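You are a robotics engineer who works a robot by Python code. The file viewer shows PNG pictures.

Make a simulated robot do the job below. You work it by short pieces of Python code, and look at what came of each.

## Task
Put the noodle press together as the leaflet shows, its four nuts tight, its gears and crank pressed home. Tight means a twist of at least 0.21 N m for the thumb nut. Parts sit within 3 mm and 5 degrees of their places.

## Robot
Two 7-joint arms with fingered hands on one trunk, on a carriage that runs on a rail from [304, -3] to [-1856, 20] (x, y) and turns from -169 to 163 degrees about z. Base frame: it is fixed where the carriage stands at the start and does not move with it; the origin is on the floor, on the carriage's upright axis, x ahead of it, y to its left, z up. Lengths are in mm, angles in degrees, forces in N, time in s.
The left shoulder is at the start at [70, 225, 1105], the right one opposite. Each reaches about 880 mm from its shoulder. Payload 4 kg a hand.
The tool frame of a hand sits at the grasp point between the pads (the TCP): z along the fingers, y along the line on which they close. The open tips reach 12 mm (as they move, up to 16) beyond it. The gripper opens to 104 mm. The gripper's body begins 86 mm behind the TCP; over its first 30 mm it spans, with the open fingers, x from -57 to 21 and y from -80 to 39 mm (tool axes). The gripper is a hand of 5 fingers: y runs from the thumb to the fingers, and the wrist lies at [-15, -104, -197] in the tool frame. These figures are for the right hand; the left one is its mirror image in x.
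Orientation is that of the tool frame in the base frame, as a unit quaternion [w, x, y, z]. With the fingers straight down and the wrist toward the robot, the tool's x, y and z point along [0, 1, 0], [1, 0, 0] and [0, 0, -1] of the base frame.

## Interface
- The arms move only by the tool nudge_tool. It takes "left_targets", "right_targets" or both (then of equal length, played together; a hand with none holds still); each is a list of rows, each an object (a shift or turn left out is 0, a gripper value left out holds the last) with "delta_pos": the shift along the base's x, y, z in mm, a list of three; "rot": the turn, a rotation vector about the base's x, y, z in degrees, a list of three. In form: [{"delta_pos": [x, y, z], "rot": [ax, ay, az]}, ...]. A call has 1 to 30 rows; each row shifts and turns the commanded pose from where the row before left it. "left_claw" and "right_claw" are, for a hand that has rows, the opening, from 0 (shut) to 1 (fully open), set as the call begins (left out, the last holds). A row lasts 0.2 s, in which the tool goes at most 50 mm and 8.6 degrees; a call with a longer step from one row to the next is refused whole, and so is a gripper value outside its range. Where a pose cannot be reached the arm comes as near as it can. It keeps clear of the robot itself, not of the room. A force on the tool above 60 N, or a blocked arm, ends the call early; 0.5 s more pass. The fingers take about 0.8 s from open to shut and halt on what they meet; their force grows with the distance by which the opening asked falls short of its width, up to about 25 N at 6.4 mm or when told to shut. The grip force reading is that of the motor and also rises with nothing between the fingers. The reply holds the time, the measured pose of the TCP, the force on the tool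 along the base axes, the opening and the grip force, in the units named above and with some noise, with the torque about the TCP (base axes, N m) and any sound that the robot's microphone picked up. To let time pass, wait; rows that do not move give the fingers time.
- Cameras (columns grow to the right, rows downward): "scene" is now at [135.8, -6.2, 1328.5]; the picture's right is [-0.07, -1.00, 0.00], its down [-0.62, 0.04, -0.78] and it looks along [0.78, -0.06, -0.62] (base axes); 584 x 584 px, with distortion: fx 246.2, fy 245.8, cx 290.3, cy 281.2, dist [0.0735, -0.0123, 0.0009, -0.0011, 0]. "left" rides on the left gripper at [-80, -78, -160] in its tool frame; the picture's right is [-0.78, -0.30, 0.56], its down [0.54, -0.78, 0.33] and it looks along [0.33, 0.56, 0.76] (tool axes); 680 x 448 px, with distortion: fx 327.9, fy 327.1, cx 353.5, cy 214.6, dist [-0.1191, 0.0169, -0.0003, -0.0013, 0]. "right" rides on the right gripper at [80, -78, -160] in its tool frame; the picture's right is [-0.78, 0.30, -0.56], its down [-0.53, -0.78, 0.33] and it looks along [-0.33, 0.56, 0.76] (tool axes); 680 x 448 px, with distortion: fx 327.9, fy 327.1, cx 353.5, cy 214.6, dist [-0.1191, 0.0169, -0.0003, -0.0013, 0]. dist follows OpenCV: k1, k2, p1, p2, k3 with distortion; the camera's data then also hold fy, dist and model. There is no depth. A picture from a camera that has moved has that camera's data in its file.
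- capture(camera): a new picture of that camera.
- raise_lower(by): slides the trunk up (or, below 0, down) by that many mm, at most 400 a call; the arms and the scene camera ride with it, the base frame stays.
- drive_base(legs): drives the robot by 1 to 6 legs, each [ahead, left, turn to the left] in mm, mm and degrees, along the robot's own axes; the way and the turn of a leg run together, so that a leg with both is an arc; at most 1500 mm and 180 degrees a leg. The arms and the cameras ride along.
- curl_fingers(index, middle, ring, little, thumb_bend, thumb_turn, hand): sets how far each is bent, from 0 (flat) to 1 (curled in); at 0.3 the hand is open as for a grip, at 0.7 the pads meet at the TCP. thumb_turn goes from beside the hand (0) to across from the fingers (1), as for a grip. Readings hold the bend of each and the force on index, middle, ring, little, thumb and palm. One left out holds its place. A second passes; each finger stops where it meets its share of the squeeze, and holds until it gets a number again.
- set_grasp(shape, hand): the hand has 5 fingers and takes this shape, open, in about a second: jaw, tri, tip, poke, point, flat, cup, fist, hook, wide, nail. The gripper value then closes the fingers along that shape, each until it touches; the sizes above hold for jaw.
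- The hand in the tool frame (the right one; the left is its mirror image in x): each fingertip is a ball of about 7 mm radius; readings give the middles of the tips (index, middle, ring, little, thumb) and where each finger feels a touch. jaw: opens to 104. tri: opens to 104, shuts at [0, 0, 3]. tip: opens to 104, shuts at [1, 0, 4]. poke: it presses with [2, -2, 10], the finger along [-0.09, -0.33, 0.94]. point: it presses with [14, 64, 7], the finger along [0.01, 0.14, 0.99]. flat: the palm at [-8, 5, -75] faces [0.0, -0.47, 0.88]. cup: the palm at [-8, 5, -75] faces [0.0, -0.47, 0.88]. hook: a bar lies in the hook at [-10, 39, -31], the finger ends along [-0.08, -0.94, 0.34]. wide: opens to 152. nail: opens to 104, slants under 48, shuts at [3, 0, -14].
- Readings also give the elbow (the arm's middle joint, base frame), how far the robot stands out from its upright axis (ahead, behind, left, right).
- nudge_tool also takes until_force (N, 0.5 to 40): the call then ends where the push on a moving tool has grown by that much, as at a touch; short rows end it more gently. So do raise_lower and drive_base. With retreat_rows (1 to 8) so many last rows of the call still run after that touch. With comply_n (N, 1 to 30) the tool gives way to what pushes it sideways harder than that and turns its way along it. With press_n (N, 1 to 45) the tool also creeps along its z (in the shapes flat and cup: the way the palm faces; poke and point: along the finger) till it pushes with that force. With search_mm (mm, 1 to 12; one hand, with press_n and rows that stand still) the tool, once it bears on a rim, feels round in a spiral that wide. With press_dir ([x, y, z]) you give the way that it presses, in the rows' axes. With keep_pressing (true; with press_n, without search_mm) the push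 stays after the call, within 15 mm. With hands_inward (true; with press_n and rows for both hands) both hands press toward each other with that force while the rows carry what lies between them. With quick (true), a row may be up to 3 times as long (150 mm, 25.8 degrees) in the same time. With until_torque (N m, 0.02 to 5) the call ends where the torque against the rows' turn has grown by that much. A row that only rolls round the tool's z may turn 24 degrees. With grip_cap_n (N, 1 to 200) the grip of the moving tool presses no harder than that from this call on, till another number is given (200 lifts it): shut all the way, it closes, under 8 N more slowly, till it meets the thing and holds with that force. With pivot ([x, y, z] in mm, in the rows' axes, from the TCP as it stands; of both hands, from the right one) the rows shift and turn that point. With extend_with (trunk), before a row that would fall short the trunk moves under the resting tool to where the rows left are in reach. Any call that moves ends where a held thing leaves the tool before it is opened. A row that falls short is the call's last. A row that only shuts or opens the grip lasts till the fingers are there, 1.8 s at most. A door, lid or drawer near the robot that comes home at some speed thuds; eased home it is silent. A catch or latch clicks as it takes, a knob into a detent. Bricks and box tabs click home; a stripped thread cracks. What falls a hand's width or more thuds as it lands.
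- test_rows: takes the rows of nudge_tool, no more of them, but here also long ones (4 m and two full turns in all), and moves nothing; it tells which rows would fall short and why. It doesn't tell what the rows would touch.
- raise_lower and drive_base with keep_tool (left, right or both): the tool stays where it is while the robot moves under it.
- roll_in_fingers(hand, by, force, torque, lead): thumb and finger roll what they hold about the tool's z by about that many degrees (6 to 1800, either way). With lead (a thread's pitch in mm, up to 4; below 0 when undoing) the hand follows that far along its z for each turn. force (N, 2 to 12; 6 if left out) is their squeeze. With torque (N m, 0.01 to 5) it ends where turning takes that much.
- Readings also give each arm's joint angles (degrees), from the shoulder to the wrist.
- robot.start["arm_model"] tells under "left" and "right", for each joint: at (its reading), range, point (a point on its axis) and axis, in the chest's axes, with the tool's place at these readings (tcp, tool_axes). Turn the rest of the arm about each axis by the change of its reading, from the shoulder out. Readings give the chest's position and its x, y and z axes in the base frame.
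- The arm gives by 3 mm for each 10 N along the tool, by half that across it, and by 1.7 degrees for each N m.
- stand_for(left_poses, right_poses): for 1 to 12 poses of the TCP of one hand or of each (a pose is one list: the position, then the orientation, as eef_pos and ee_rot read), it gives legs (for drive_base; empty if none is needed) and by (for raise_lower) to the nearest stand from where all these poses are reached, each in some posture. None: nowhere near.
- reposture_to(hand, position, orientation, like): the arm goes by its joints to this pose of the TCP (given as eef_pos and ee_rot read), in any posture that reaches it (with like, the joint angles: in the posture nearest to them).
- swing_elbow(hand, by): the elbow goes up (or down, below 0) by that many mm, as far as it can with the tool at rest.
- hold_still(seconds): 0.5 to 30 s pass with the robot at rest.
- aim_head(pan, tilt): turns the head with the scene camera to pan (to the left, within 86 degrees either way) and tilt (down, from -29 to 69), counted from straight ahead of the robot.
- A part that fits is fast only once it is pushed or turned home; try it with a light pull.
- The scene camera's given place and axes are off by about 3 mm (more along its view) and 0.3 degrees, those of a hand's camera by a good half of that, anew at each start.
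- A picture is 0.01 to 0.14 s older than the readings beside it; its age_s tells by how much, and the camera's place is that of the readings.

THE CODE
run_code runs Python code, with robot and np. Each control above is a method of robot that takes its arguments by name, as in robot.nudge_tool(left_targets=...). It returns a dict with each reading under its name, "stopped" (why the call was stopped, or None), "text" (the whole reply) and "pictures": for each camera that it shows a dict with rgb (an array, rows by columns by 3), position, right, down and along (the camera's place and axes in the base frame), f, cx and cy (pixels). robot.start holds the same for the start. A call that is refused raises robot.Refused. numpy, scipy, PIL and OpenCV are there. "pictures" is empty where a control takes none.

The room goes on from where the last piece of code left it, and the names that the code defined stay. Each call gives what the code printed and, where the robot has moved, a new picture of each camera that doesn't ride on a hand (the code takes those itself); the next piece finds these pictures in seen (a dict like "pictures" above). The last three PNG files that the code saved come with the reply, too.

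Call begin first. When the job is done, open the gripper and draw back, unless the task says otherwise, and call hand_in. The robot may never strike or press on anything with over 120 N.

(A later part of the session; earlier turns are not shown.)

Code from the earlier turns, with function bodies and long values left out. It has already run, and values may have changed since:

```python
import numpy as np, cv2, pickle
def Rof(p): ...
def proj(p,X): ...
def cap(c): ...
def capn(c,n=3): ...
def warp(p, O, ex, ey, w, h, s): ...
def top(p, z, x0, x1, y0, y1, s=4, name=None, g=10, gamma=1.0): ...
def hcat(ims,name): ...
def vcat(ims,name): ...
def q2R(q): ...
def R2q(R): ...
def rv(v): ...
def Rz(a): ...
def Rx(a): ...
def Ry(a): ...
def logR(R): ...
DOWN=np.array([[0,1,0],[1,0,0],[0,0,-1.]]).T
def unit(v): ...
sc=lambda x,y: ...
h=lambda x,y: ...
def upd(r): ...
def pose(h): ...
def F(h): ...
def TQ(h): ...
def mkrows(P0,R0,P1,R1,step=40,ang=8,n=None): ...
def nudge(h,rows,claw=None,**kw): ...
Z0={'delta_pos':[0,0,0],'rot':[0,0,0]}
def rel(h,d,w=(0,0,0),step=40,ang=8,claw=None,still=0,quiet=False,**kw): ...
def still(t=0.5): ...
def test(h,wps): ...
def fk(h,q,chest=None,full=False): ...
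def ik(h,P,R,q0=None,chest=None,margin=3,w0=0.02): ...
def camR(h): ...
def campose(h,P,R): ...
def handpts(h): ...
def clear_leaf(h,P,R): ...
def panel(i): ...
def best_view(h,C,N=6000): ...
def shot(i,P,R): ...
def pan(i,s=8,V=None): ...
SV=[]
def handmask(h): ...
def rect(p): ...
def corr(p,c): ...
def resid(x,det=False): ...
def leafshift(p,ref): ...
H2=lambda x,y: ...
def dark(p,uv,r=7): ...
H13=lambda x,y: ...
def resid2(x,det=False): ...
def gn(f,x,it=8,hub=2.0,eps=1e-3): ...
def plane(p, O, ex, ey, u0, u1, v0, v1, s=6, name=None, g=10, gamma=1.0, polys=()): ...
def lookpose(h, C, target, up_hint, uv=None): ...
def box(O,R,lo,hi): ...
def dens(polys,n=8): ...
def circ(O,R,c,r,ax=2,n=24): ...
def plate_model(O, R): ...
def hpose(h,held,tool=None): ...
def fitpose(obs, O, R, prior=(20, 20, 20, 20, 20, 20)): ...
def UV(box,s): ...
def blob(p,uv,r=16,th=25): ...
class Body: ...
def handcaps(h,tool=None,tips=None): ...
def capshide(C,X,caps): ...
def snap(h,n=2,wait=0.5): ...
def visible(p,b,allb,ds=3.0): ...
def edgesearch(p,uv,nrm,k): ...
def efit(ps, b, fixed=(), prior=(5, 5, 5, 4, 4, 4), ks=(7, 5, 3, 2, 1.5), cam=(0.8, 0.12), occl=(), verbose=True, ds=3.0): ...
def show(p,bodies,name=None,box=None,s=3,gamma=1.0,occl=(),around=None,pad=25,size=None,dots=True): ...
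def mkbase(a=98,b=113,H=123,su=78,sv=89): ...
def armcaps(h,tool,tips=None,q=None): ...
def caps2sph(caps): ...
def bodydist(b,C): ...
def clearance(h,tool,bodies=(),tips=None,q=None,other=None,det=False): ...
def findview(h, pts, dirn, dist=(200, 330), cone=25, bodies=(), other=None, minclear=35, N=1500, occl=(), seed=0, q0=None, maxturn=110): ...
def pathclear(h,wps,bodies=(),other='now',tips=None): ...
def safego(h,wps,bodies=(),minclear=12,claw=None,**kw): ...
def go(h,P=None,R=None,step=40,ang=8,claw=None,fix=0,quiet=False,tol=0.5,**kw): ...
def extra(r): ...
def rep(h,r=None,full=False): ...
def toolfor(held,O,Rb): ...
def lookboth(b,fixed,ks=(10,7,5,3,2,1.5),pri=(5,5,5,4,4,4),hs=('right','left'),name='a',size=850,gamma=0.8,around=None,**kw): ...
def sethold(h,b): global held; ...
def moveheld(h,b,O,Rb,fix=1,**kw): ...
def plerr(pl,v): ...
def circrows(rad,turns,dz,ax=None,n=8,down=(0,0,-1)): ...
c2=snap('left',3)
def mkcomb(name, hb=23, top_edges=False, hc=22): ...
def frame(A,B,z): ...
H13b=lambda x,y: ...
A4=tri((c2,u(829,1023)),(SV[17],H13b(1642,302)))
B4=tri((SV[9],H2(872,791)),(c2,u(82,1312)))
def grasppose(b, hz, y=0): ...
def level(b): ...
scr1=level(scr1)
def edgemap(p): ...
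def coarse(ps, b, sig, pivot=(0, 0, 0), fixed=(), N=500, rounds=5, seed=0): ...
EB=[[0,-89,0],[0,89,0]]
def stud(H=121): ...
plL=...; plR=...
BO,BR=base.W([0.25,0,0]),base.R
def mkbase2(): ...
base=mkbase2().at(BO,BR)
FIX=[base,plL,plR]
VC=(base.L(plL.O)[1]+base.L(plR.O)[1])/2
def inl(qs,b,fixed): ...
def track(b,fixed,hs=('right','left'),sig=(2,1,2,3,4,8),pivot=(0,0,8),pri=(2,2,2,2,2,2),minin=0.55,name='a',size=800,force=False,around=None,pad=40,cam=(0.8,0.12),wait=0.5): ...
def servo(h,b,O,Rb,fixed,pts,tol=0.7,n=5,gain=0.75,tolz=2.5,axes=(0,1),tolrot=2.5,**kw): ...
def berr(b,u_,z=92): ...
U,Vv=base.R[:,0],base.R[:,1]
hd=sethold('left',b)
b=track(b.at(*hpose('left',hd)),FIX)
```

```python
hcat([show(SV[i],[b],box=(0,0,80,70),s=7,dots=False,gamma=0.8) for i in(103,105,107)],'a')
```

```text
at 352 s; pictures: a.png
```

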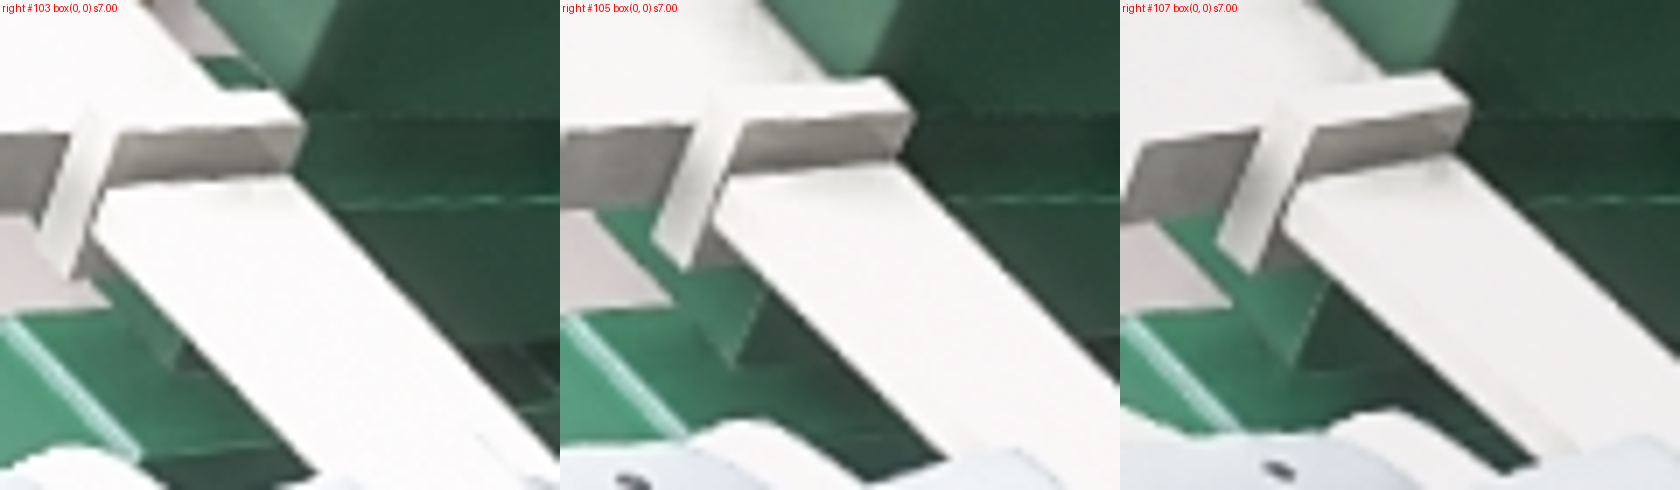

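```python
Pr,Rr=pose('right'); C=campose('right',Pr,Rr)['position']
print(C, base.L(C))
C2=C+[-5,25,25]
P2,R2=lookpose('right',C2,base.W([47,89,95]),Rr,uv=(85,70))
print(P2,logR(R2@Rr.T)); pathclear('right',[(P2,R2)],FIX)
print(proj(campose('right',P2,R2),base.W([[u_,v_,92] for u_ in(47,-49) for v_ in(-100,100)])))
```

```text
[ 939.63 -152.43 1049.77] [216.06 -82.26 291.17]
[ 830.66 -171.63  915.76] [ 3.47 -3.5  -4.79]
path {'base': 36.8, 'plate': 44.9} ikerr 0.0 q [  92.   30.  -95.   63.  116. -100.   35.]
[[284.79 252.06]
 [101.4   72.64]
 [221.9  305.38]
 [ 59.57 155.52]]
at 352 s; pictures: none, as the robot has not moved
```

```python
go('right',P2,R2,quiet=True); VR=(P2,R2)
b=track(b,FIX,name=None); berr(b,47); rep('left')
q=b.qs[0]; A_=b.W([[0,100,26],[0,60,0],[20,90,-20],[-20,90,0]])
hcat([show(q,[b]+FIX,around=A_,size=600,pad=15,gamma=0.8),show(q,[b]+FIX,around=A_,size=600,pad=15,gamma=0.8,dots=False),show(q,[b]+FIX,around=b.W([[0,-100,26],[0,-60,0],[20,-90,0],[-20,-90,20]]),size=600,pad=15,gamma=0.8)],'a')
```

```text
ends [[1.0, 2.1, -23.8], [2.2, 0.2, 2.3]] rot [ 8.5  1.4 -0.3] inl 0.66
l P[791.4, -42.1, 854.7] F[-0.4, 0.4, -0.7] T[0.0, 0.0, 0.01] gap 0.0 ff[5.5, 7.2, 0.0, 0.1, 13.2]
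at 353 s; pictures: scene, a.png
```

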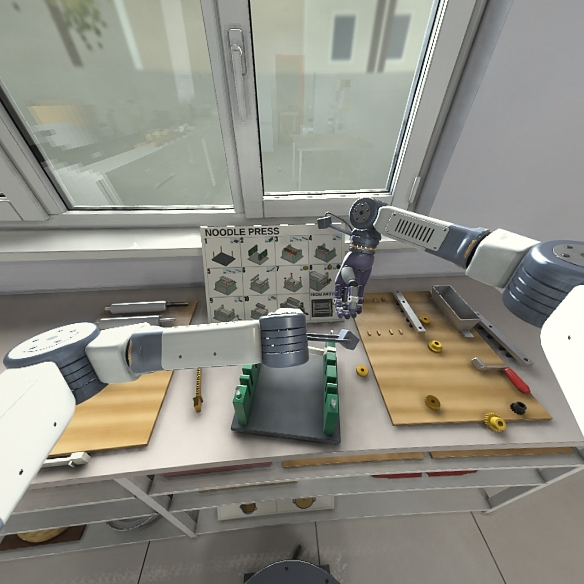

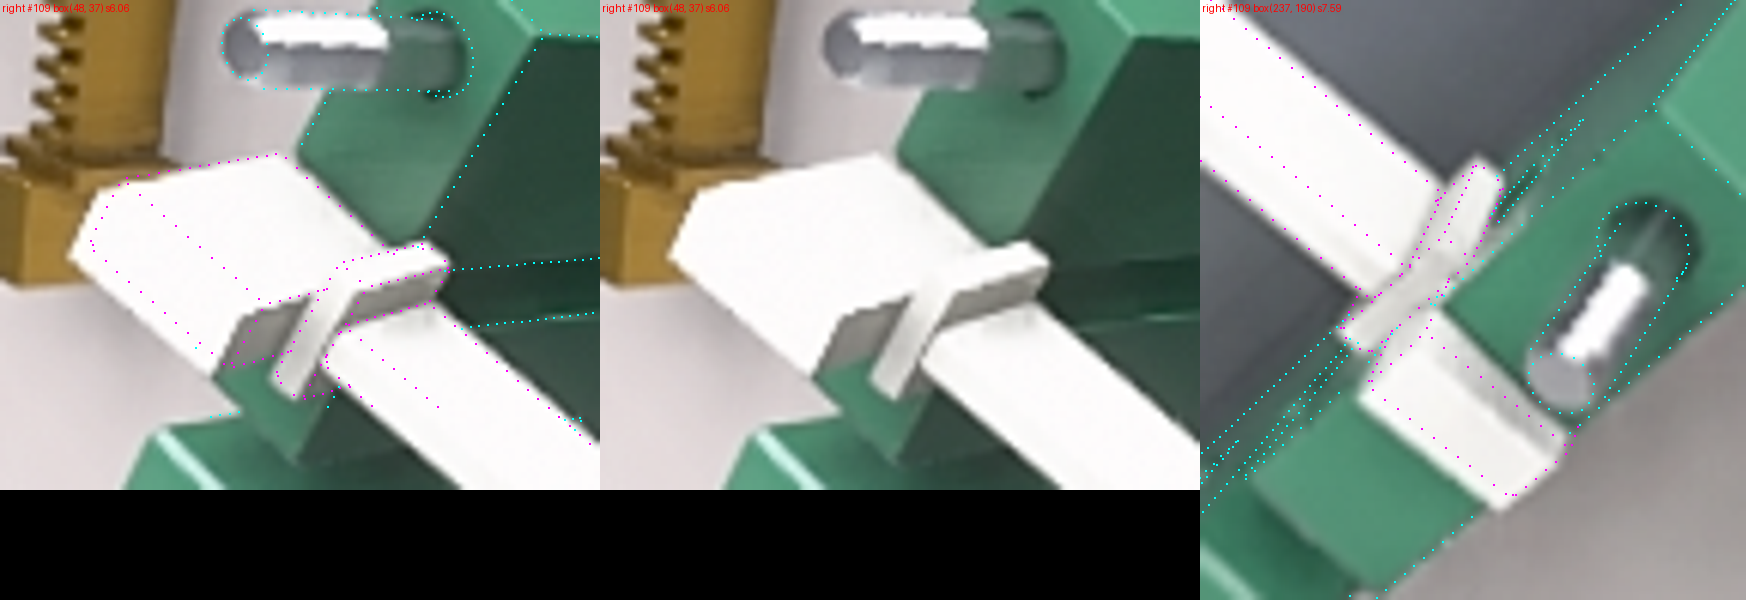

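```python
def mkbar(name,ht=26,hb=16,hc=16,L=99.5,co=79,ci=75,wc=9,wt=4.9,wb=3,top=True):
    B=Body(name)
    for s_u in(-1,1):
        B.box([-wt,min(s_u*co,s_u*L),0],[wt,max(s_u*co,s_u*L),ht]); B.box([-wc,min(s_u*ci,s_u*co),0],[wc,max(s_u*ci,s_u*co),hc])
    B.box([-wb,-ci,0],[wb,ci,hb-(0 if top else 3)],top)
    if not top:
        for x in(-wb,wb): B.seg([x,-ci,0],[x,ci,0])
    return B
def shapefit(mk,par,names,scenes,prior=(2,2,2,2,2,2),its=3,sp=2.0):
    # joint fit of shape parameters; scenes: [views(corrected), O, R, occluders]
    par=dict(par); poses=[[s_[1],s_[2]] for s_ in scenes]
    for k in (3,2.5,2,1.5,1.5)[-its-2:]:
        B0=mk(**par); Bs=[mk(**{**par,n:par[n]+1e-3}) for n in names]; rows=[];rr=[];ww=[]; ns=len(names); nx=ns+6*len(scenes)
        for si,(vs,_,_,occ) in enumerate(scenes):
            O,R=poses[si]; bb=B0.at(O,R)
            for q in vs:
                C=q['position']; Xl,Tl=bb.samples(C); X=bb.W(Xl); uv=proj(q,X); Hh,Ww=q['rgb'].shape[:2]
                ok=(uv[:,0]>4)&(uv[:,0]<Ww-5)&(uv[:,1]>4)&(uv[:,1]<Hh-5)&~capshide(C,X,q.get('caps',[]))
                for o in [bb]+list(occ): ok&=~o.hides(C,X)
                if ok.sum()<3: continue
                t=proj(q,bb.W(Xl+.2*Tl))-uv; t/=np.linalg.norm(t,axis=1)[:,None]+1e-9; n=np.stack([-t[:,1],t[:,0]],1)
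                d,w=edgesearch(q,uv[ok],n[ok],k); J=np.zeros((ok.sum(),nx))
                for j,Bj in enumerate(Bs):
                    Xj=Bj.at(O,R).samples(C)[0]
                    if len(Xj)==len(Xl): J[:,j]=((proj(q,bb.W(Xj))-uv)*n).sum(1)[ok]/1e-3
                for j in range(6):
                    e=np.zeros(6); e[j]=1e-3; J[:,ns+6*si+j]=((proj(q,bb.at(O+R@e[:3],R@rv(e[3:])).W(Xl))-uv)*n).sum(1)[ok]/1e-3
                rows.append(J);rr.append(d);ww.append(w/(1+(d/(0.6*k))**2)/3)
        J=np.concatenate(rows);r=np.concatenate(rr);w=np.concatenate(ww); pr=np.r_[[sp]*ns,np.tile(prior,len(scenes))]
        x=np.linalg.solve((J*w[:,None]).T@J+np.diag(1/pr**2),(J*w[:,None]).T@r)
        for j,n_ in enumerate(names): par[n_]+=x[j]
        for si in range(len(scenes)):
            e=x[ns+6*si:ns+6*si+6]; O,R=poses[si]; poses[si]=[O+R@e[:3],R@rv(e[3:])]
    print({k:round(float(v),1) for k,v in par.items() if k in names},'inl %.2f'%np.mean((np.abs(r)<0.8)&(w>0.1)))
    return par,poses
_,qs1=efit([c2,SV[9],SV[17],SV[83]],scr1,prior=(3,3,1,.2,.2,2),cam=(0.7,0.1),ks=(3,2,1.5),verbose=False)
sc=[[qs1,scr1.O,scr1.R,[]],[b.qs,b.O,b.R,FIX]]
par=dict(name='scraper',ht=28.1,hb=16.1,hc=16.6,L=99.7,co=79.2,ci=75.2,wc=8.9,wt=4.9,wb=2.95)
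for i in range(2):
    par,ps_=shapefit(mkbar,par,['ht','hb','hc','L','co','ci','wc','wt','wb'],sc)
    for s_i,p_i in zip(sc,ps_): s_i[1:3]=p_i
SC=mkbar(**par); qs=b.qs; b=SC.at(*ps_[1]); berr(b,47); q=qs[0]; print(ps_[0][0])
hcat([show(q,[b]+FIX,around=A_,size=600,pad=15,gamma=0.8),show(qs[1],[b]+FIX,around=b.W([[0,-100,26],[0,-60,0],[20,-90,0],[-20,-90,20]]),size=600,pad=15,gamma=0.8),show(q,[b]+FIX,around=b.W([[0,-100,26],[0,-60,0],[20,-90,0],[-20,-90,20]]),size=600,pad=15,gamma=0.8)],'a')
```

```text
{'ht': 29.5, 'hb': 18.3, 'hc': 17.9, 'L': 98.7, 'co': 79.1, 'ci': 74.8, 'wc': 8.8, 'wt': 4.9, 'wb': 2.8} inl 0.86
{'ht': 29.5, 'hb': 18.3, 'hc': 17.9, 'L': 98.7, 'co': 79.1, 'ci': 74.8, 'wc': 8.8, 'wt': 4.9, 'wb': 2.8} inl 0.86
ends [[1.3, 2.4, -25.5], [2.7, 0.3, 1.9]] rot [ 8.8 -1.  -0.5] inl 0.00
[696.85 414.41 751.36]
at 353 s; pictures: a.png
```

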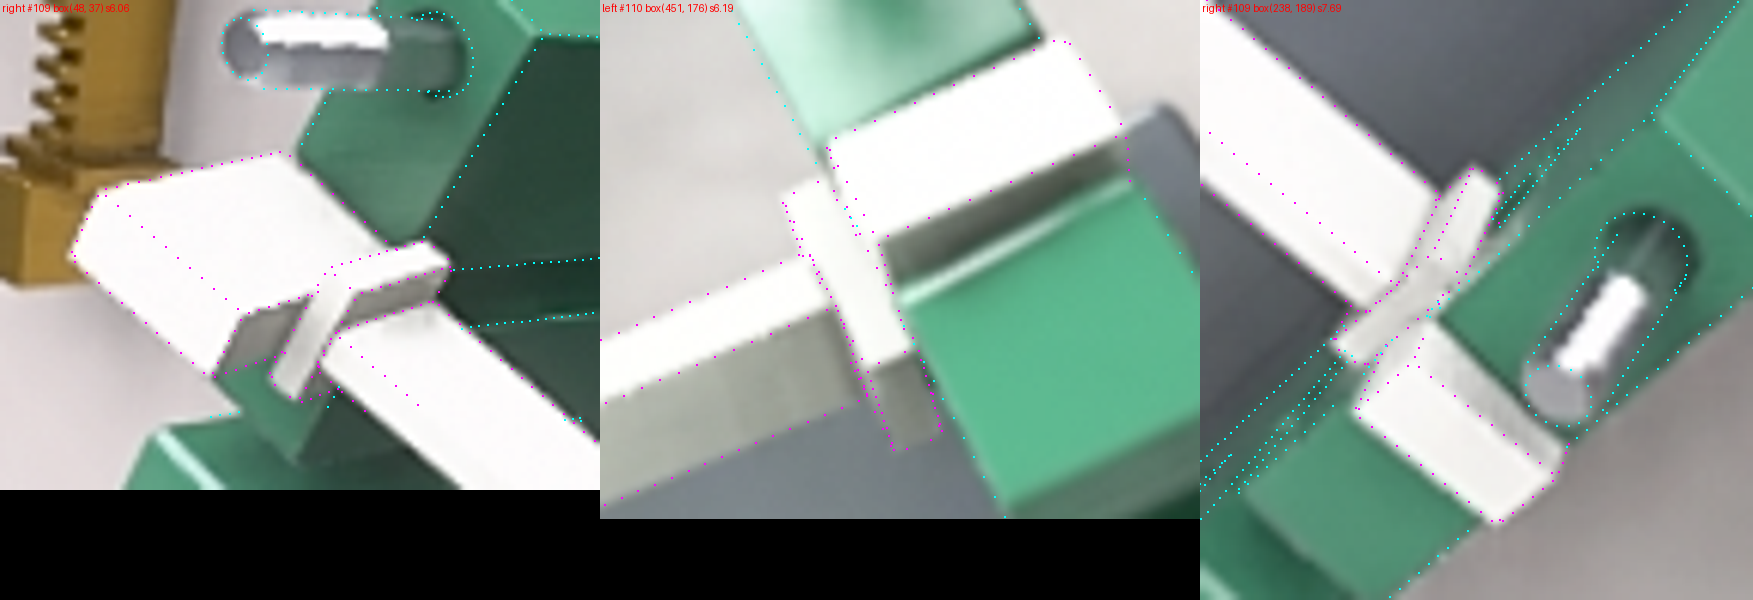

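```python
Rt=base.R@Rx(2.5)
b=servo('left',b,base.W([47,VC-0.2,92-1.5]),Rt,FIX,EB,tol=0.7,n=4,tolz=2); berr(b,47)
hd=sethold('left',b)
r=rel('left',[0,0,-10],step=2,until_force=2.5)
b=track(b.at(*hpose('left',hd)),FIX); berr(b,47); rep('left')
```

```text
cmd [-1.5  0.5  9.5] [-5.4  2.   0.5] err [[0.9, -0.4, -0.6], [-2.0, -0.4, -0.8]] rot [-0.1  0.1  0.9] inl 0.83 F [-0.4  0.5 -0.5]
cmd [0.4 0.2 0.5] [ 0.  -0.  -0.7] err [[0.9, -0.5, -0.4], [-1.8, -0.5, -1.1]] rot [-0.2  0.2  0.9] inl 0.84 F [ 0.2  0.8 -0.1]
cmd [0.3 0.3 0.6] [ 0.1 -0.1 -0.7] err [[0.8, -0.5, -0.7], [-1.6, -0.5, -1.1]] rot [-0.1 -0.1  0.8] inl 0.83 F [-0.9 -0.2 -0.6]
cmd [0.4 0.3 0.7] [ 0.1  0.1 -0.6] err [[1.1, -0.3, -0.3], [0.2, -0.3, 0.4]] rot [ 0.2 -0.2  0.3] inl 0.82 F [-0.2  0.4 -0.4]
ends [[1.1, -0.4, -5.6], [0.2, -0.6, 2.8]] rot [ 2.7 -0.2  0.3] inl 0.82
l P[788.6, -41.2, 856.7] F[0.5, -0.6, -0.3] T[0.03, 0.03, -0.03] gap 0.0 ff[5.4, 7.8, 0.0, 0.0, 12.9]
ends [[0.8, 1.2, -18.6], [-1.5, 0.4, -1.7]] rot [ 5.5 -0.6  0.7] inl 0.83
l P[788.6, -41.1, 856.6] F[-0.2, 0.3, 0.2] T[0.02, 0.04, -0.03] gap 0.0 ff[5.3, 7.9, 0.0, 0.0, 13.0]
at 360 s; pictures: scene, a.png
```

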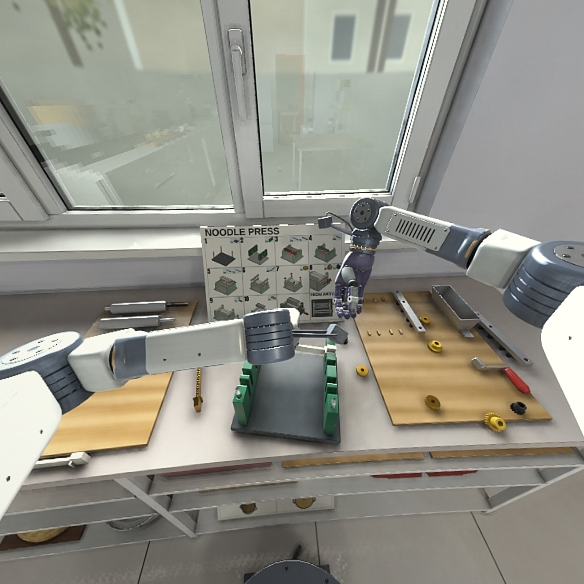

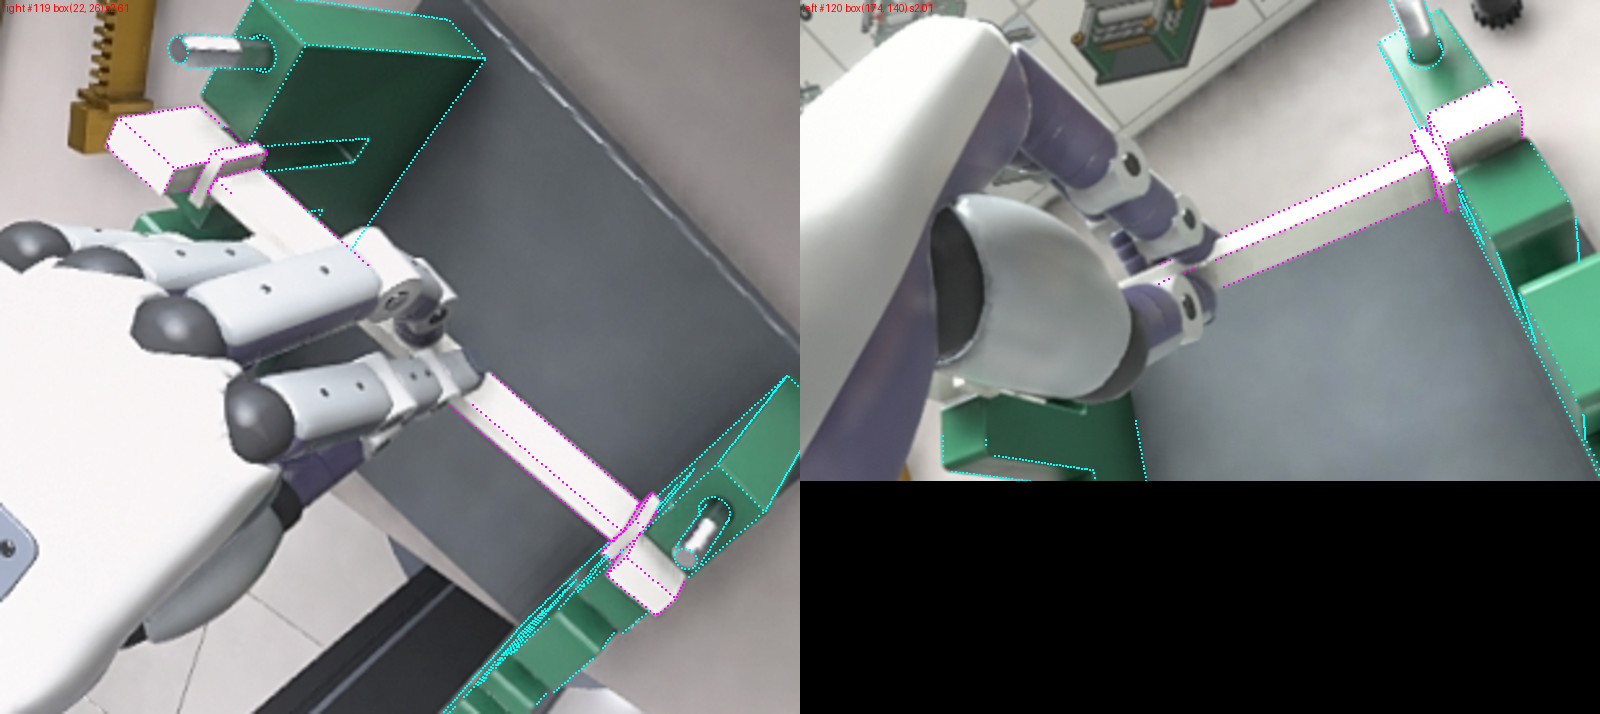

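```python
hd=sethold('left',b)
r=rel('left',U*1.2,[0,0,-0.5],step=0.6,until_force=3)
r=rel('left',[0,0,-3],-4*U,step=1,ang=1,until_force=3)
b=track(b.at(*hpose('left',hd)),FIX); berr(b,47); rep('left')
```

```text
l P[790.0, -43.0, 855.4] F[0.2, 0.6, 0.3] T[0.01, -0.03, 0.0] gap 0.0 ff[5.5, 7.4, 0.0, 0.1, 13.1]
l P[790.3, -43.9, 852.6] F[-0.4, 1.1, -1.2] T[-0.02, 0.0, -0.04] gap 0.0 ff[5.1, 7.6, 0.1, 0.1, 12.9]
ends [[1.0, -1.3, -15.3], [-0.1, -1.4, -13.9]] rot [ 0.5 -0.6  0.3] inl 0.84
l P[790.2, -43.9, 852.5] F[0.2, 0.9, -0.6] T[0.0, 0.03, -0.03] gap 0.0 ff[5.0, 7.7, 0.0, 0.0, 12.8]
at 363 s; pictures: scene, a.png
```

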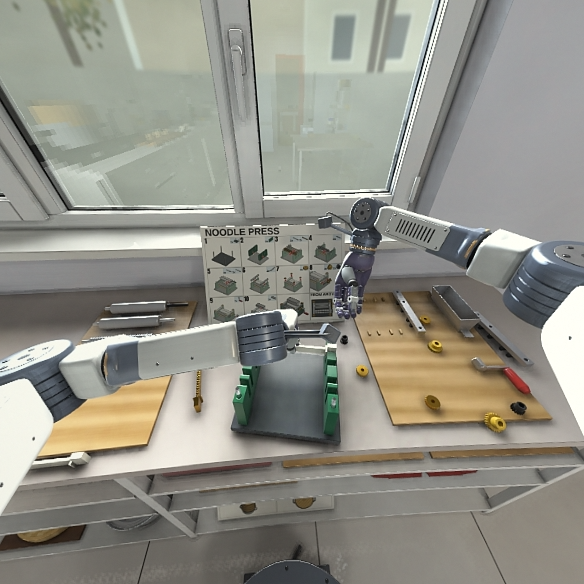

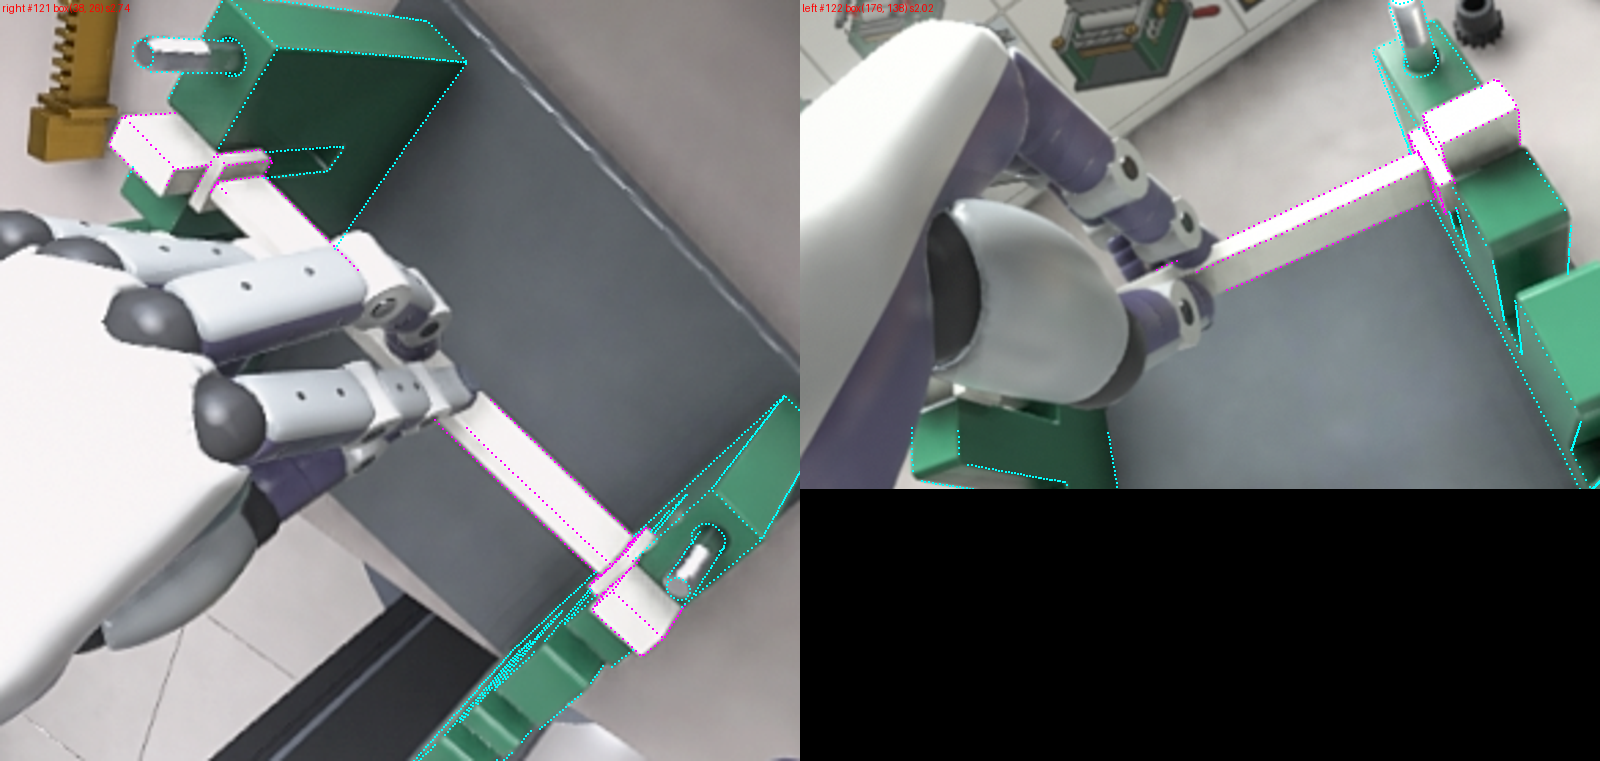

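```python
def slide_down(h,b,u_,zend,fixed,stepz=15,fmax=3,over=2.5,n=6,**kw):
    for k in range(n):
        z=base.L(b.O)[2]; last=z-stepz<zend+3; zt=zend-over if last else z-stepz
        hd=sethold(h,b); P0,R0=pose(h); P,R=toolfor(hd,base.W([u_,VC,zt]),base.R@Ry(logR(base.R.T@b.R)[1]*0.3)); d=P-P0; d[:2]*=0.7
        r=rel(h,d,logR(R@R0.T)*0.8,step=3,ang=1,until_force=fmax,quiet=True)
        b=track(b.at(*hpose(h,hd)),fixed,**kw); berr(b,u_,zend); rep(h)
        if last or r['stopped']: break
    return b
b=slide_down('left',b,47,36,FIX)
```

```text
ends [[1.2, -0.2, 27.7], [-0.5, -0.2, 22.2]] rot [-1.8 -0.1  0.6] inl 0.85
l P[789.6, -39.7, 835.2] F[-1.0, 0.6, -0.7] T[-0.04, 0.03, -0.01] gap 0.0 ff[4.7, 7.8, 0.0, 0.0, 12.7]
ends [[0.7, 0.3, 10.6], [-0.5, 0.2, 9.8]] rot [-0.3 -0.4  0.4] inl 0.90
l P[790.0, -40.9, 821.1] F[-0.7, 1.1, -0.3] T[-0.02, 0.01, 0.02] gap 0.0 ff[6.4, 6.7, 0.0, 0.0, 13.1]
ends [[0.5, 0.6, -1.4], [-0.7, 0.6, -1.2]] rot [0.1 0.1 0.4] inl 0.92
l P[789.2, -40.9, 810.4] F[-0.2, 0.1, 1.0] T[0.01, 0.03, -0.02] gap 0.0 ff[6.1, 6.8, 0.1, 0.1, 13.5]
at 369 s; pictures: scene, a.png
```

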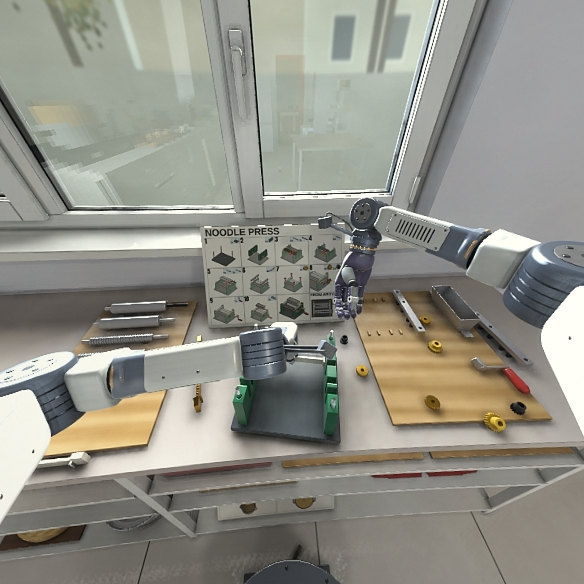

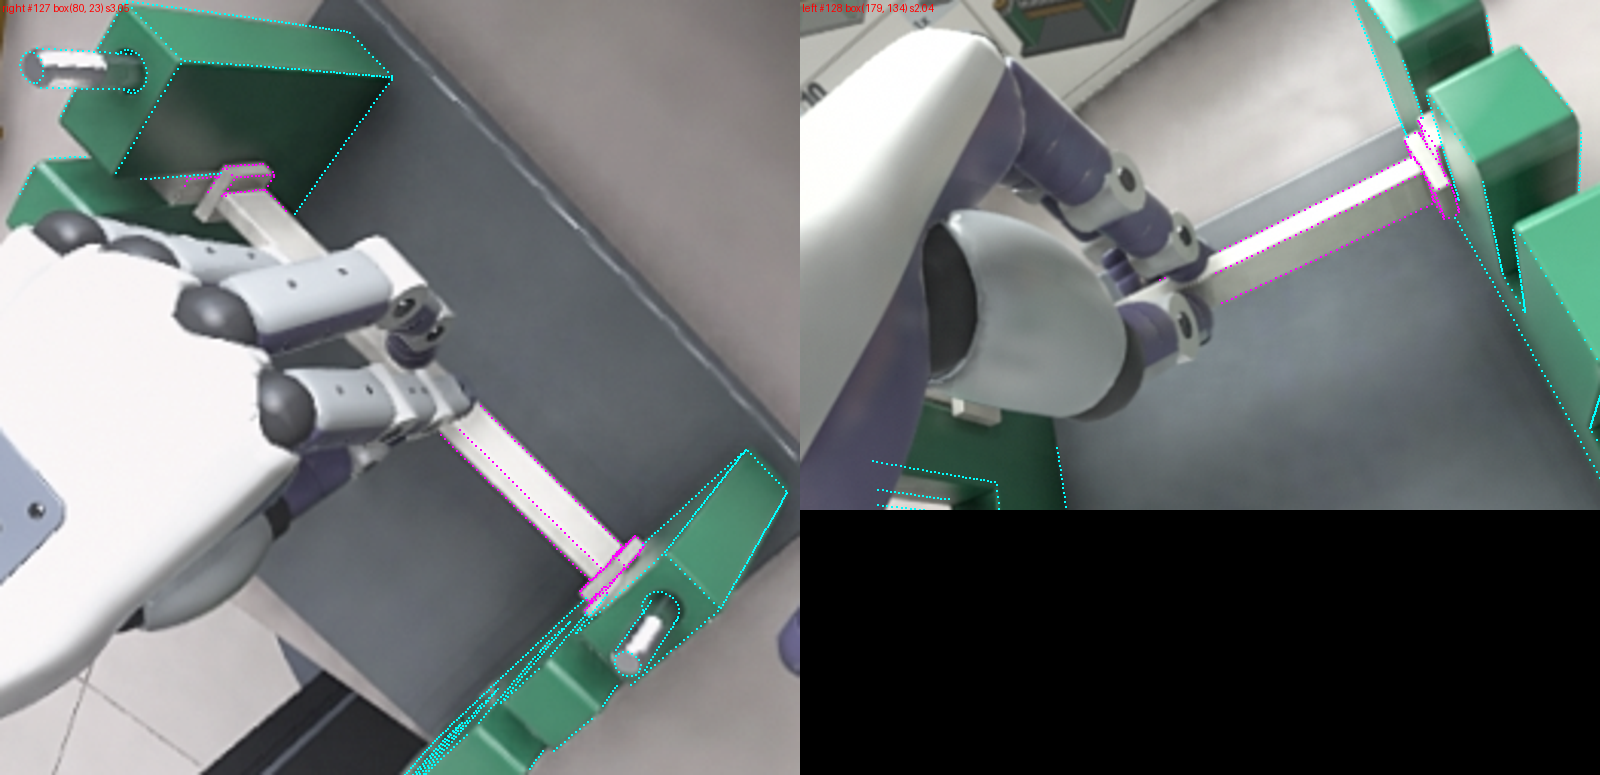

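```python
r=nudge('left',[Z0]*3,claw=0.2); rep('left',r)
rel('left',[0,0,95],step=15,quiet=True)
S47=track(SC.at(base.W([47,VC,35]),base.R),FIX,name=None); berr(S47,47,35)
FIX=[base,plL,plR,S47]
scr2,qs=efit([c2,SV[9],SV[17]],SC.at(*frame(A4[0],B4[0],741.5)),prior=(3,3,1,.2,.2,2),cam=(0.7,0.1),ks=(5,3,2,1.5)); scr2=level(scr2); print(scr2.O,logR(scr2.R))
Pg,Rg=grasppose(scr2,13.5)
safego('left',[([740,200,930],DOWN),(Pg+[20,0,100],Rg),(Pg+[20,0,45],Rg)],FIX,minclear=-10)
scr2=track(scr2,[],hs=('left',),pri=(3,3,0.7,.1,.1,2),name=None); print(scr2.O,logR(scr2.R),scr2.score); q=scr2.qs[0]
hcat([show(q,[scr2],size=900,pad=40),top(q,752.5,620,690,350,500,6)],'a')
```

```text
l P[789.3, -40.9, 810.0] F[-0.5, 0.7, -0.1] T[-0.01, -0.01, 0.01] gap 22.6 ff[0.0, 0.0, 0.0, 0.0, 0.1]
ends [[0.9, 0.4, 0.2], [-0.3, 0.4, 0.1]] rot [-0.   0.5  0.4] inl 0.88
efit d [ 0.1  -0.45  0.48 -0.01  0.07 -0.1 ] sd [0.5  0.52 0.63 0.19 0.17 0.08] inl 701/803 fixed 0/0 cam [[-0.5, 0.3, 0.5, 0.0, -0.1, 0.0], [0.2, -0.4, 0.0, 0.0, 0.0, -0.0], [0.5, -0.4, -0.1, 0.0, 0.1, -0.0]]
[646.4  461.89 741.98] [ 0.    0.   -0.85]
path {'base': 41.6, 'plate': 50.9, 'leftparts': -4.4, 'room': 43.1} ikerr 2.8 q [ 54. 110. -85. 125.  57. -26.  37.]
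[645.44 461.09 742.03] [-0.    0.01 -0.76] 0.9176954732510288
at 378 s; pictures: scene, a.png
```

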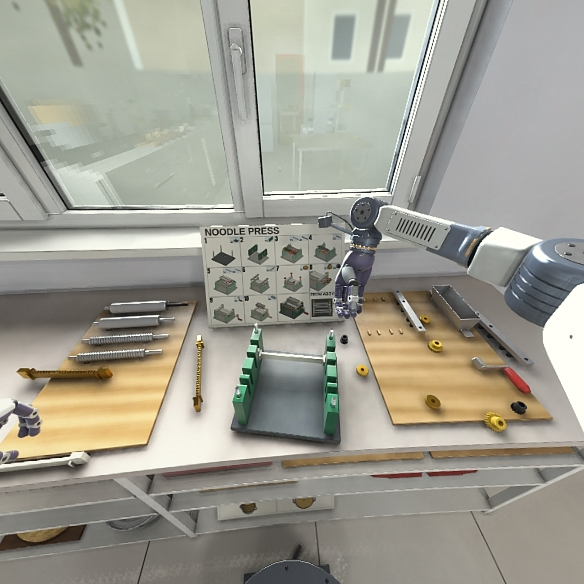

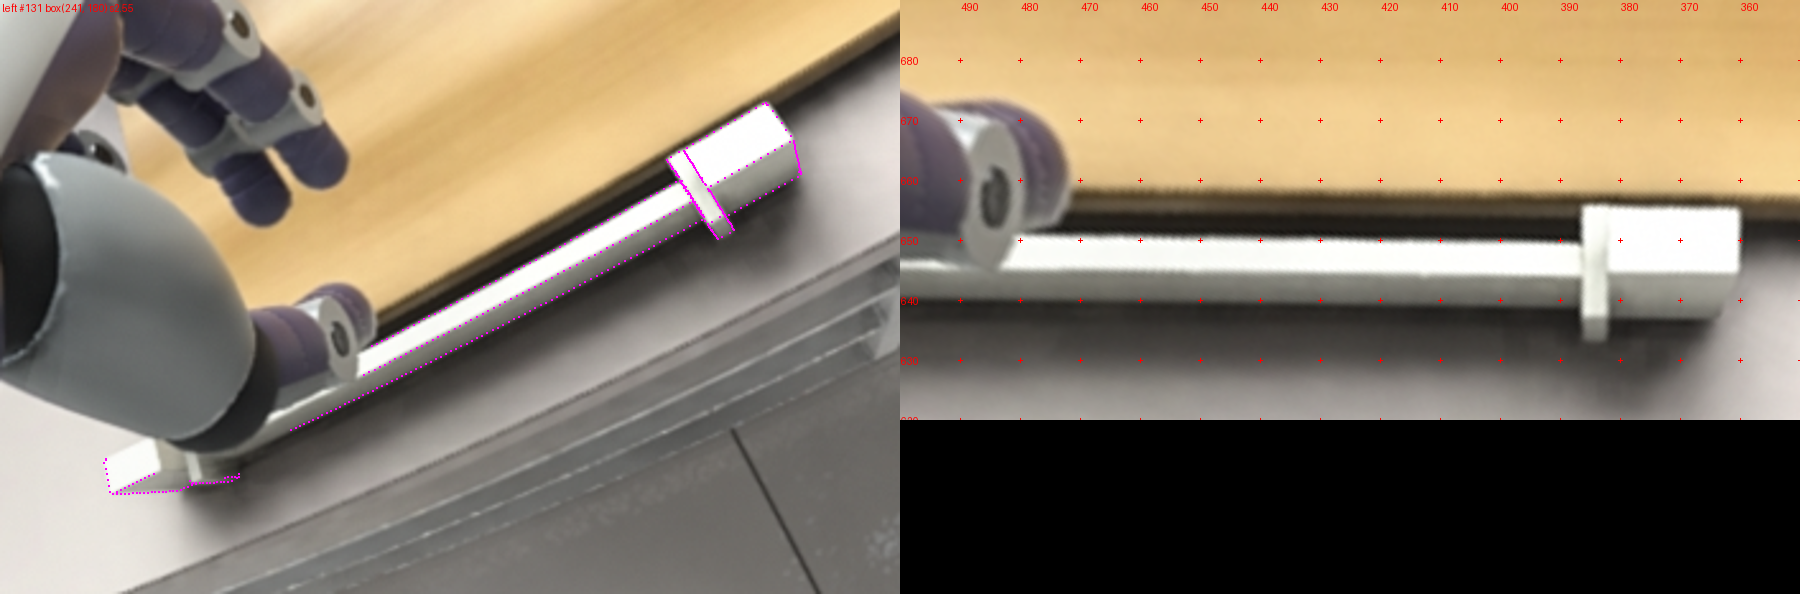

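```python
scr2=level(scr2); Pg,Rg=grasppose(scr2,21)
go('left',Pg+[0,0,14],Rg,step=8,quiet=True,claw=0.17,fix=1)
r=go('left',Pg-[0,0,6],Rg,step=2,until_force=2.5)
r=nudge('left',[Z0]*4,claw=0.03,grip_cap_n=4); rep('left',r,True)
r=rel('left',[-13,0,0],step=1.5,until_force=5)
r=nudge('left',[Z0]*3,claw=0.17)
b=track(scr2.at(scr2.O+[-13,0,0],scr2.R),[],hs=('left',),pri=(4,3,0.7,.3,2,3),sig=(4,2,.5,.3,3,5),force=True,size=900); print(b.O,logR(b.R),b.score)
```

```text
l P[645.1, 461.3, 762.5] F[-0.4, 0.0, 0.6] T[-0.02, -0.02, 0.0] gap 16.8 ff[0.2, 0.1, 0.0, 0.0, 0.0]
   STOP=stopped in row 10 (left hand) by asked force :: 
l P[645.5, 461.1, 762.8] F[-0.7, 0.4, 0.0] T[0.01, 0.01, -0.03] gap 6.4 ff[1.0, 1.2, 0.0, 0.0, 2.6]
   j[56.5, 108.6, -95.4, 124.9, 42.1, -21.9, 47.4] z[-0.003, 0.009, -1.0] y[1.0, -0.02, -0.003] elbow[295.0, 552.3, 1154.1]
   tips[[-9.0, 9.3, 3.6], [8.7, 8.9, 3.5], [25.0, -6.1, -61.6], [35.8, -7.1, -66.5], [0.2, -9.1, 2.6]]
l P[632.4, 462.1, 762.2] F[-0.3, 0.8, -0.7] T[-0.01, 0.0, -0.01] gap 6.3 ff[1.3, 1.3, 0.1, 0.1, 2.5]
coarse [-0.9  1.1  0.2  0.  -1.9  0.1]
inliers 0.97, after search 0.97
[631.16 462.06 741.89] [ 0.02  0.25 -0.37] 0.9742268041237113
at 388 s; pictures: scene, a.png
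```

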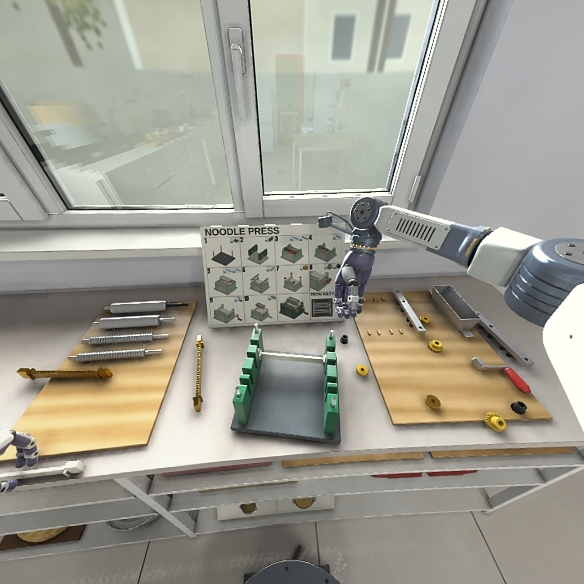

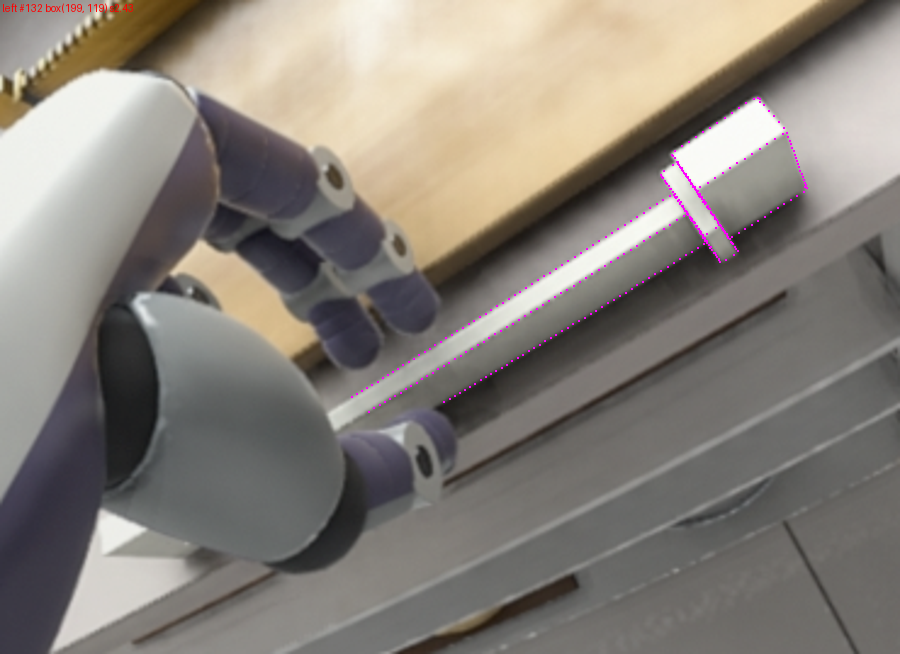

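```python
scr2=level(b); Pg,Rg=grasppose(scr2,13)
r=go('left',Pg,Rg,step=2,until_force=2.5,claw=0.14)
r=nudge('left',[Z0]*4,claw=0.025,grip_cap_n=10); rep('left',r,True)
hd=sethold('left',scr2)
r=rel('left',[0,0,40],step=6,still=1)
b=track(scr2.at(*hpose('left',hd)),[],hs=('left',),pri=(2,2,2,3,4,4),force=True,size=900); print(b.L(pose('left')[0]),logR(b.R),b.score); rep('left',full=True)
```

```text
l P[629.1, 460.4, 754.4] F[-0.7, 0.2, 0.2] T[-0.03, 0.01, -0.02] gap 15.4 ff[0.0, 0.0, 0.1, 0.0, 0.1]
l P[629.2, 460.5, 754.6] F[-0.5, 0.6, -0.4] T[-0.03, 0.01, 0.0] gap 6.5 ff[3.6, 3.7, 0.1, 0.0, 7.3]
   j[58.7, 110.0, -100.1, 125.6, 37.2, -20.6, 51.3] z[-0.001, -0.001, -1.0] y[1.0, -0.003, -0.001] elbow[287.0, 547.5, 1155.1]
   tips[[-7.4, 8.9, 3.3], [9.3, 7.7, 2.7], [25.0, -6.9, -63.0], [36.0, -7.2, -68.5], [-0.3, -7.6, 2.3]]
l P[631.0, 461.9, 795.1] F[-0.2, 0.0, -0.3] T[0.02, -0.01, 0.0] gap 6.5 ff[3.5, 4.0, 0.0, 0.0, 7.6]
coarse [-0.8 -1.4 -3.1  0.6  1.3  5.2]
inliers 0.91, after search 0.91
[-1.01  0.3  14.23] [-1.04  3.16  3.97] 0.9142857142857143
l P[630.9, 462.0, 794.9] F[-0.1, -0.1, 0.0] T[0.0, 0.01, 0.0] gap 6.5 ff[3.5, 4.0, 0.1, 0.0, 7.5]
   j[51.5, 114.5, -88.4, 128.8, 49.9, -21.3, 43.0] z[-0.001, -0.001, -1.0] y[1.0, -0.003, -0.001] elbow[273.5, 539.9, 1182.6]
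   tips[[-7.4, 8.9, 3.3], [9.3, 7.7, 2.7], [25.2, -4.4, -65.2], [37.3, -5.7, -70.6], [-0.3, -7.6, 2.3]]
at 393 s; pictures: scene, a.png
```

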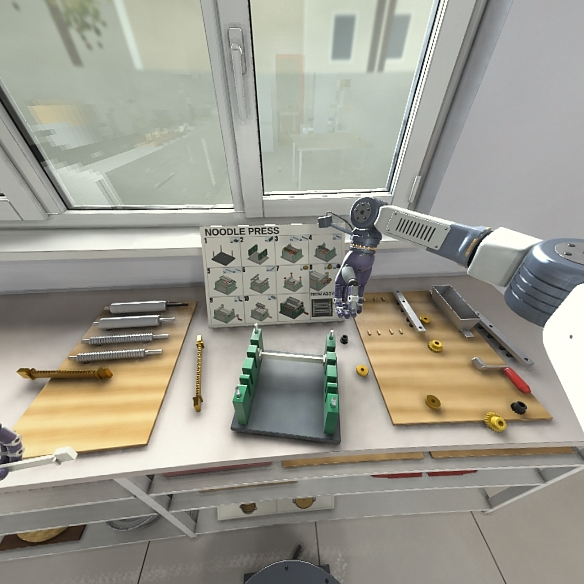

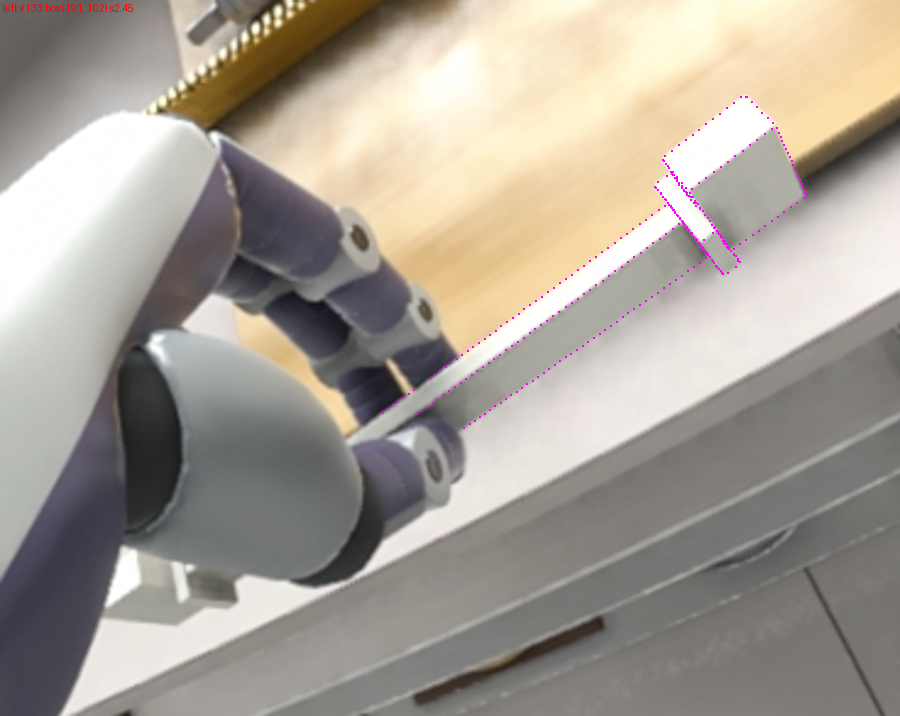

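```python
def ends(b,u_): return base.L(b.W([[0,-89,0],[0,89,0]]))-[[u_,VC-89,92],[u_,VC+89,92]]
def enter(h,b,u_,fixed,du=0.2,tries=4,fmax=2.5,**kw):
    b=servo(h,b,base.W([u_+du,VC,92+4.5]),base.R,fixed,EB,tol=0.7,n=6,**kw)
    if not b.ok and np.abs(ends(b,u_+du)[:,:2]).max()>1.3: print('not aligned'); b.inn=False; return b
    hd=sethold(h,b); r=rel(h,[0,0,-11],step=2,until_force=fmax,quiet=True)
    b=track(b.at(*hpose(h,hd)),fixed,**kw); berr(b,u_)
    for k in range(tries):
        e=ends(b,u_+du)
        if e[:,2].max()<-3.5: b.inn=True; return b
        i=int(e[:,2].argmax()); sg=1 if i==1 else -1   # stuck end
        if e[1-i,2]>-3.5:
            b=servo(h,b,base.W([u_+du,VC,92+3]),base.R,fixed,EB,tol=0.6,n=3,**kw)
            hd=sethold(h,b); r=rel(h,[0,0,-10],step=2,until_force=fmax,quiet=True)
        else:
            Rt=base.R@Rx(2.2*sg)
            b=servo(h,b,base.W([u_+du,VC-0.4*sg,92-2.0]),Rt,fixed,EB,tol=1.0,n=2,tolz=2,**kw)
            e=ends(b,u_+du); hd=sethold(h,b)
            r=rel(h,[0,0,-5]-0.4*U*e[i,0],-2.6*sg*U,step=1,ang=0.7,until_force=fmax,quiet=True)
        b=track(b.at(*hpose(h,hd)),fixed,**kw); berr(b,u_)
    b.inn=ends(b,u_)[:,2].max()<-3.5; return b
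def carry(h,b,u_,fixed,via=None):
    hd=sethold(h,b); Pt,Rt=toolfor(hd,base.W([u_,VC,112]),base.R); P,R=pose(h)
    safego(h,([([max(P[0],700),min(P[1],400),925],R)] if via is None else via)+[(Pt+[0,60,45],Rt),(Pt,Rt)],fixed,minclear=-10)
    b=track(b.at(*hpose(h,hd)),fixed,pri=(3,3,3,3,3,3)); berr(b,u_); return b
b=carry('left',b,13,FIX)
b=enter('left',b,13,FIX); print(b.inn)
```

```text
path {'leftparts': 12.8} ikerr 4.7 q [  64.   18.  -72.  123.   33. -102.   71.]
Traceback (most recent call last):
  File "code82", line 26, in <module>
    b=carry('left',b,13,FIX)
  File "code82", line 24, in carry
    safego(h,([([max(P[0],700),min(P[1],400),925],R)] if via is None else via)+[(Pt+[0,60,45],Rt),(Pt,Rt)],fixed,minclear=-10)
    ~~~~~~^^^^^^^^^^^^^^^^^^^^^^^^^^^^^^^^^^^^^^^^^^^^^^^^^^^^^^^^^^^^^^^^^^^^^^^^^^^^^^^^^^^^^^^^^^^^^^^^^^^^^^^^^^^^^^^^^^^^
AssertionError: path not clear
at 393 s; pictures: none, as the robot has not moved
```

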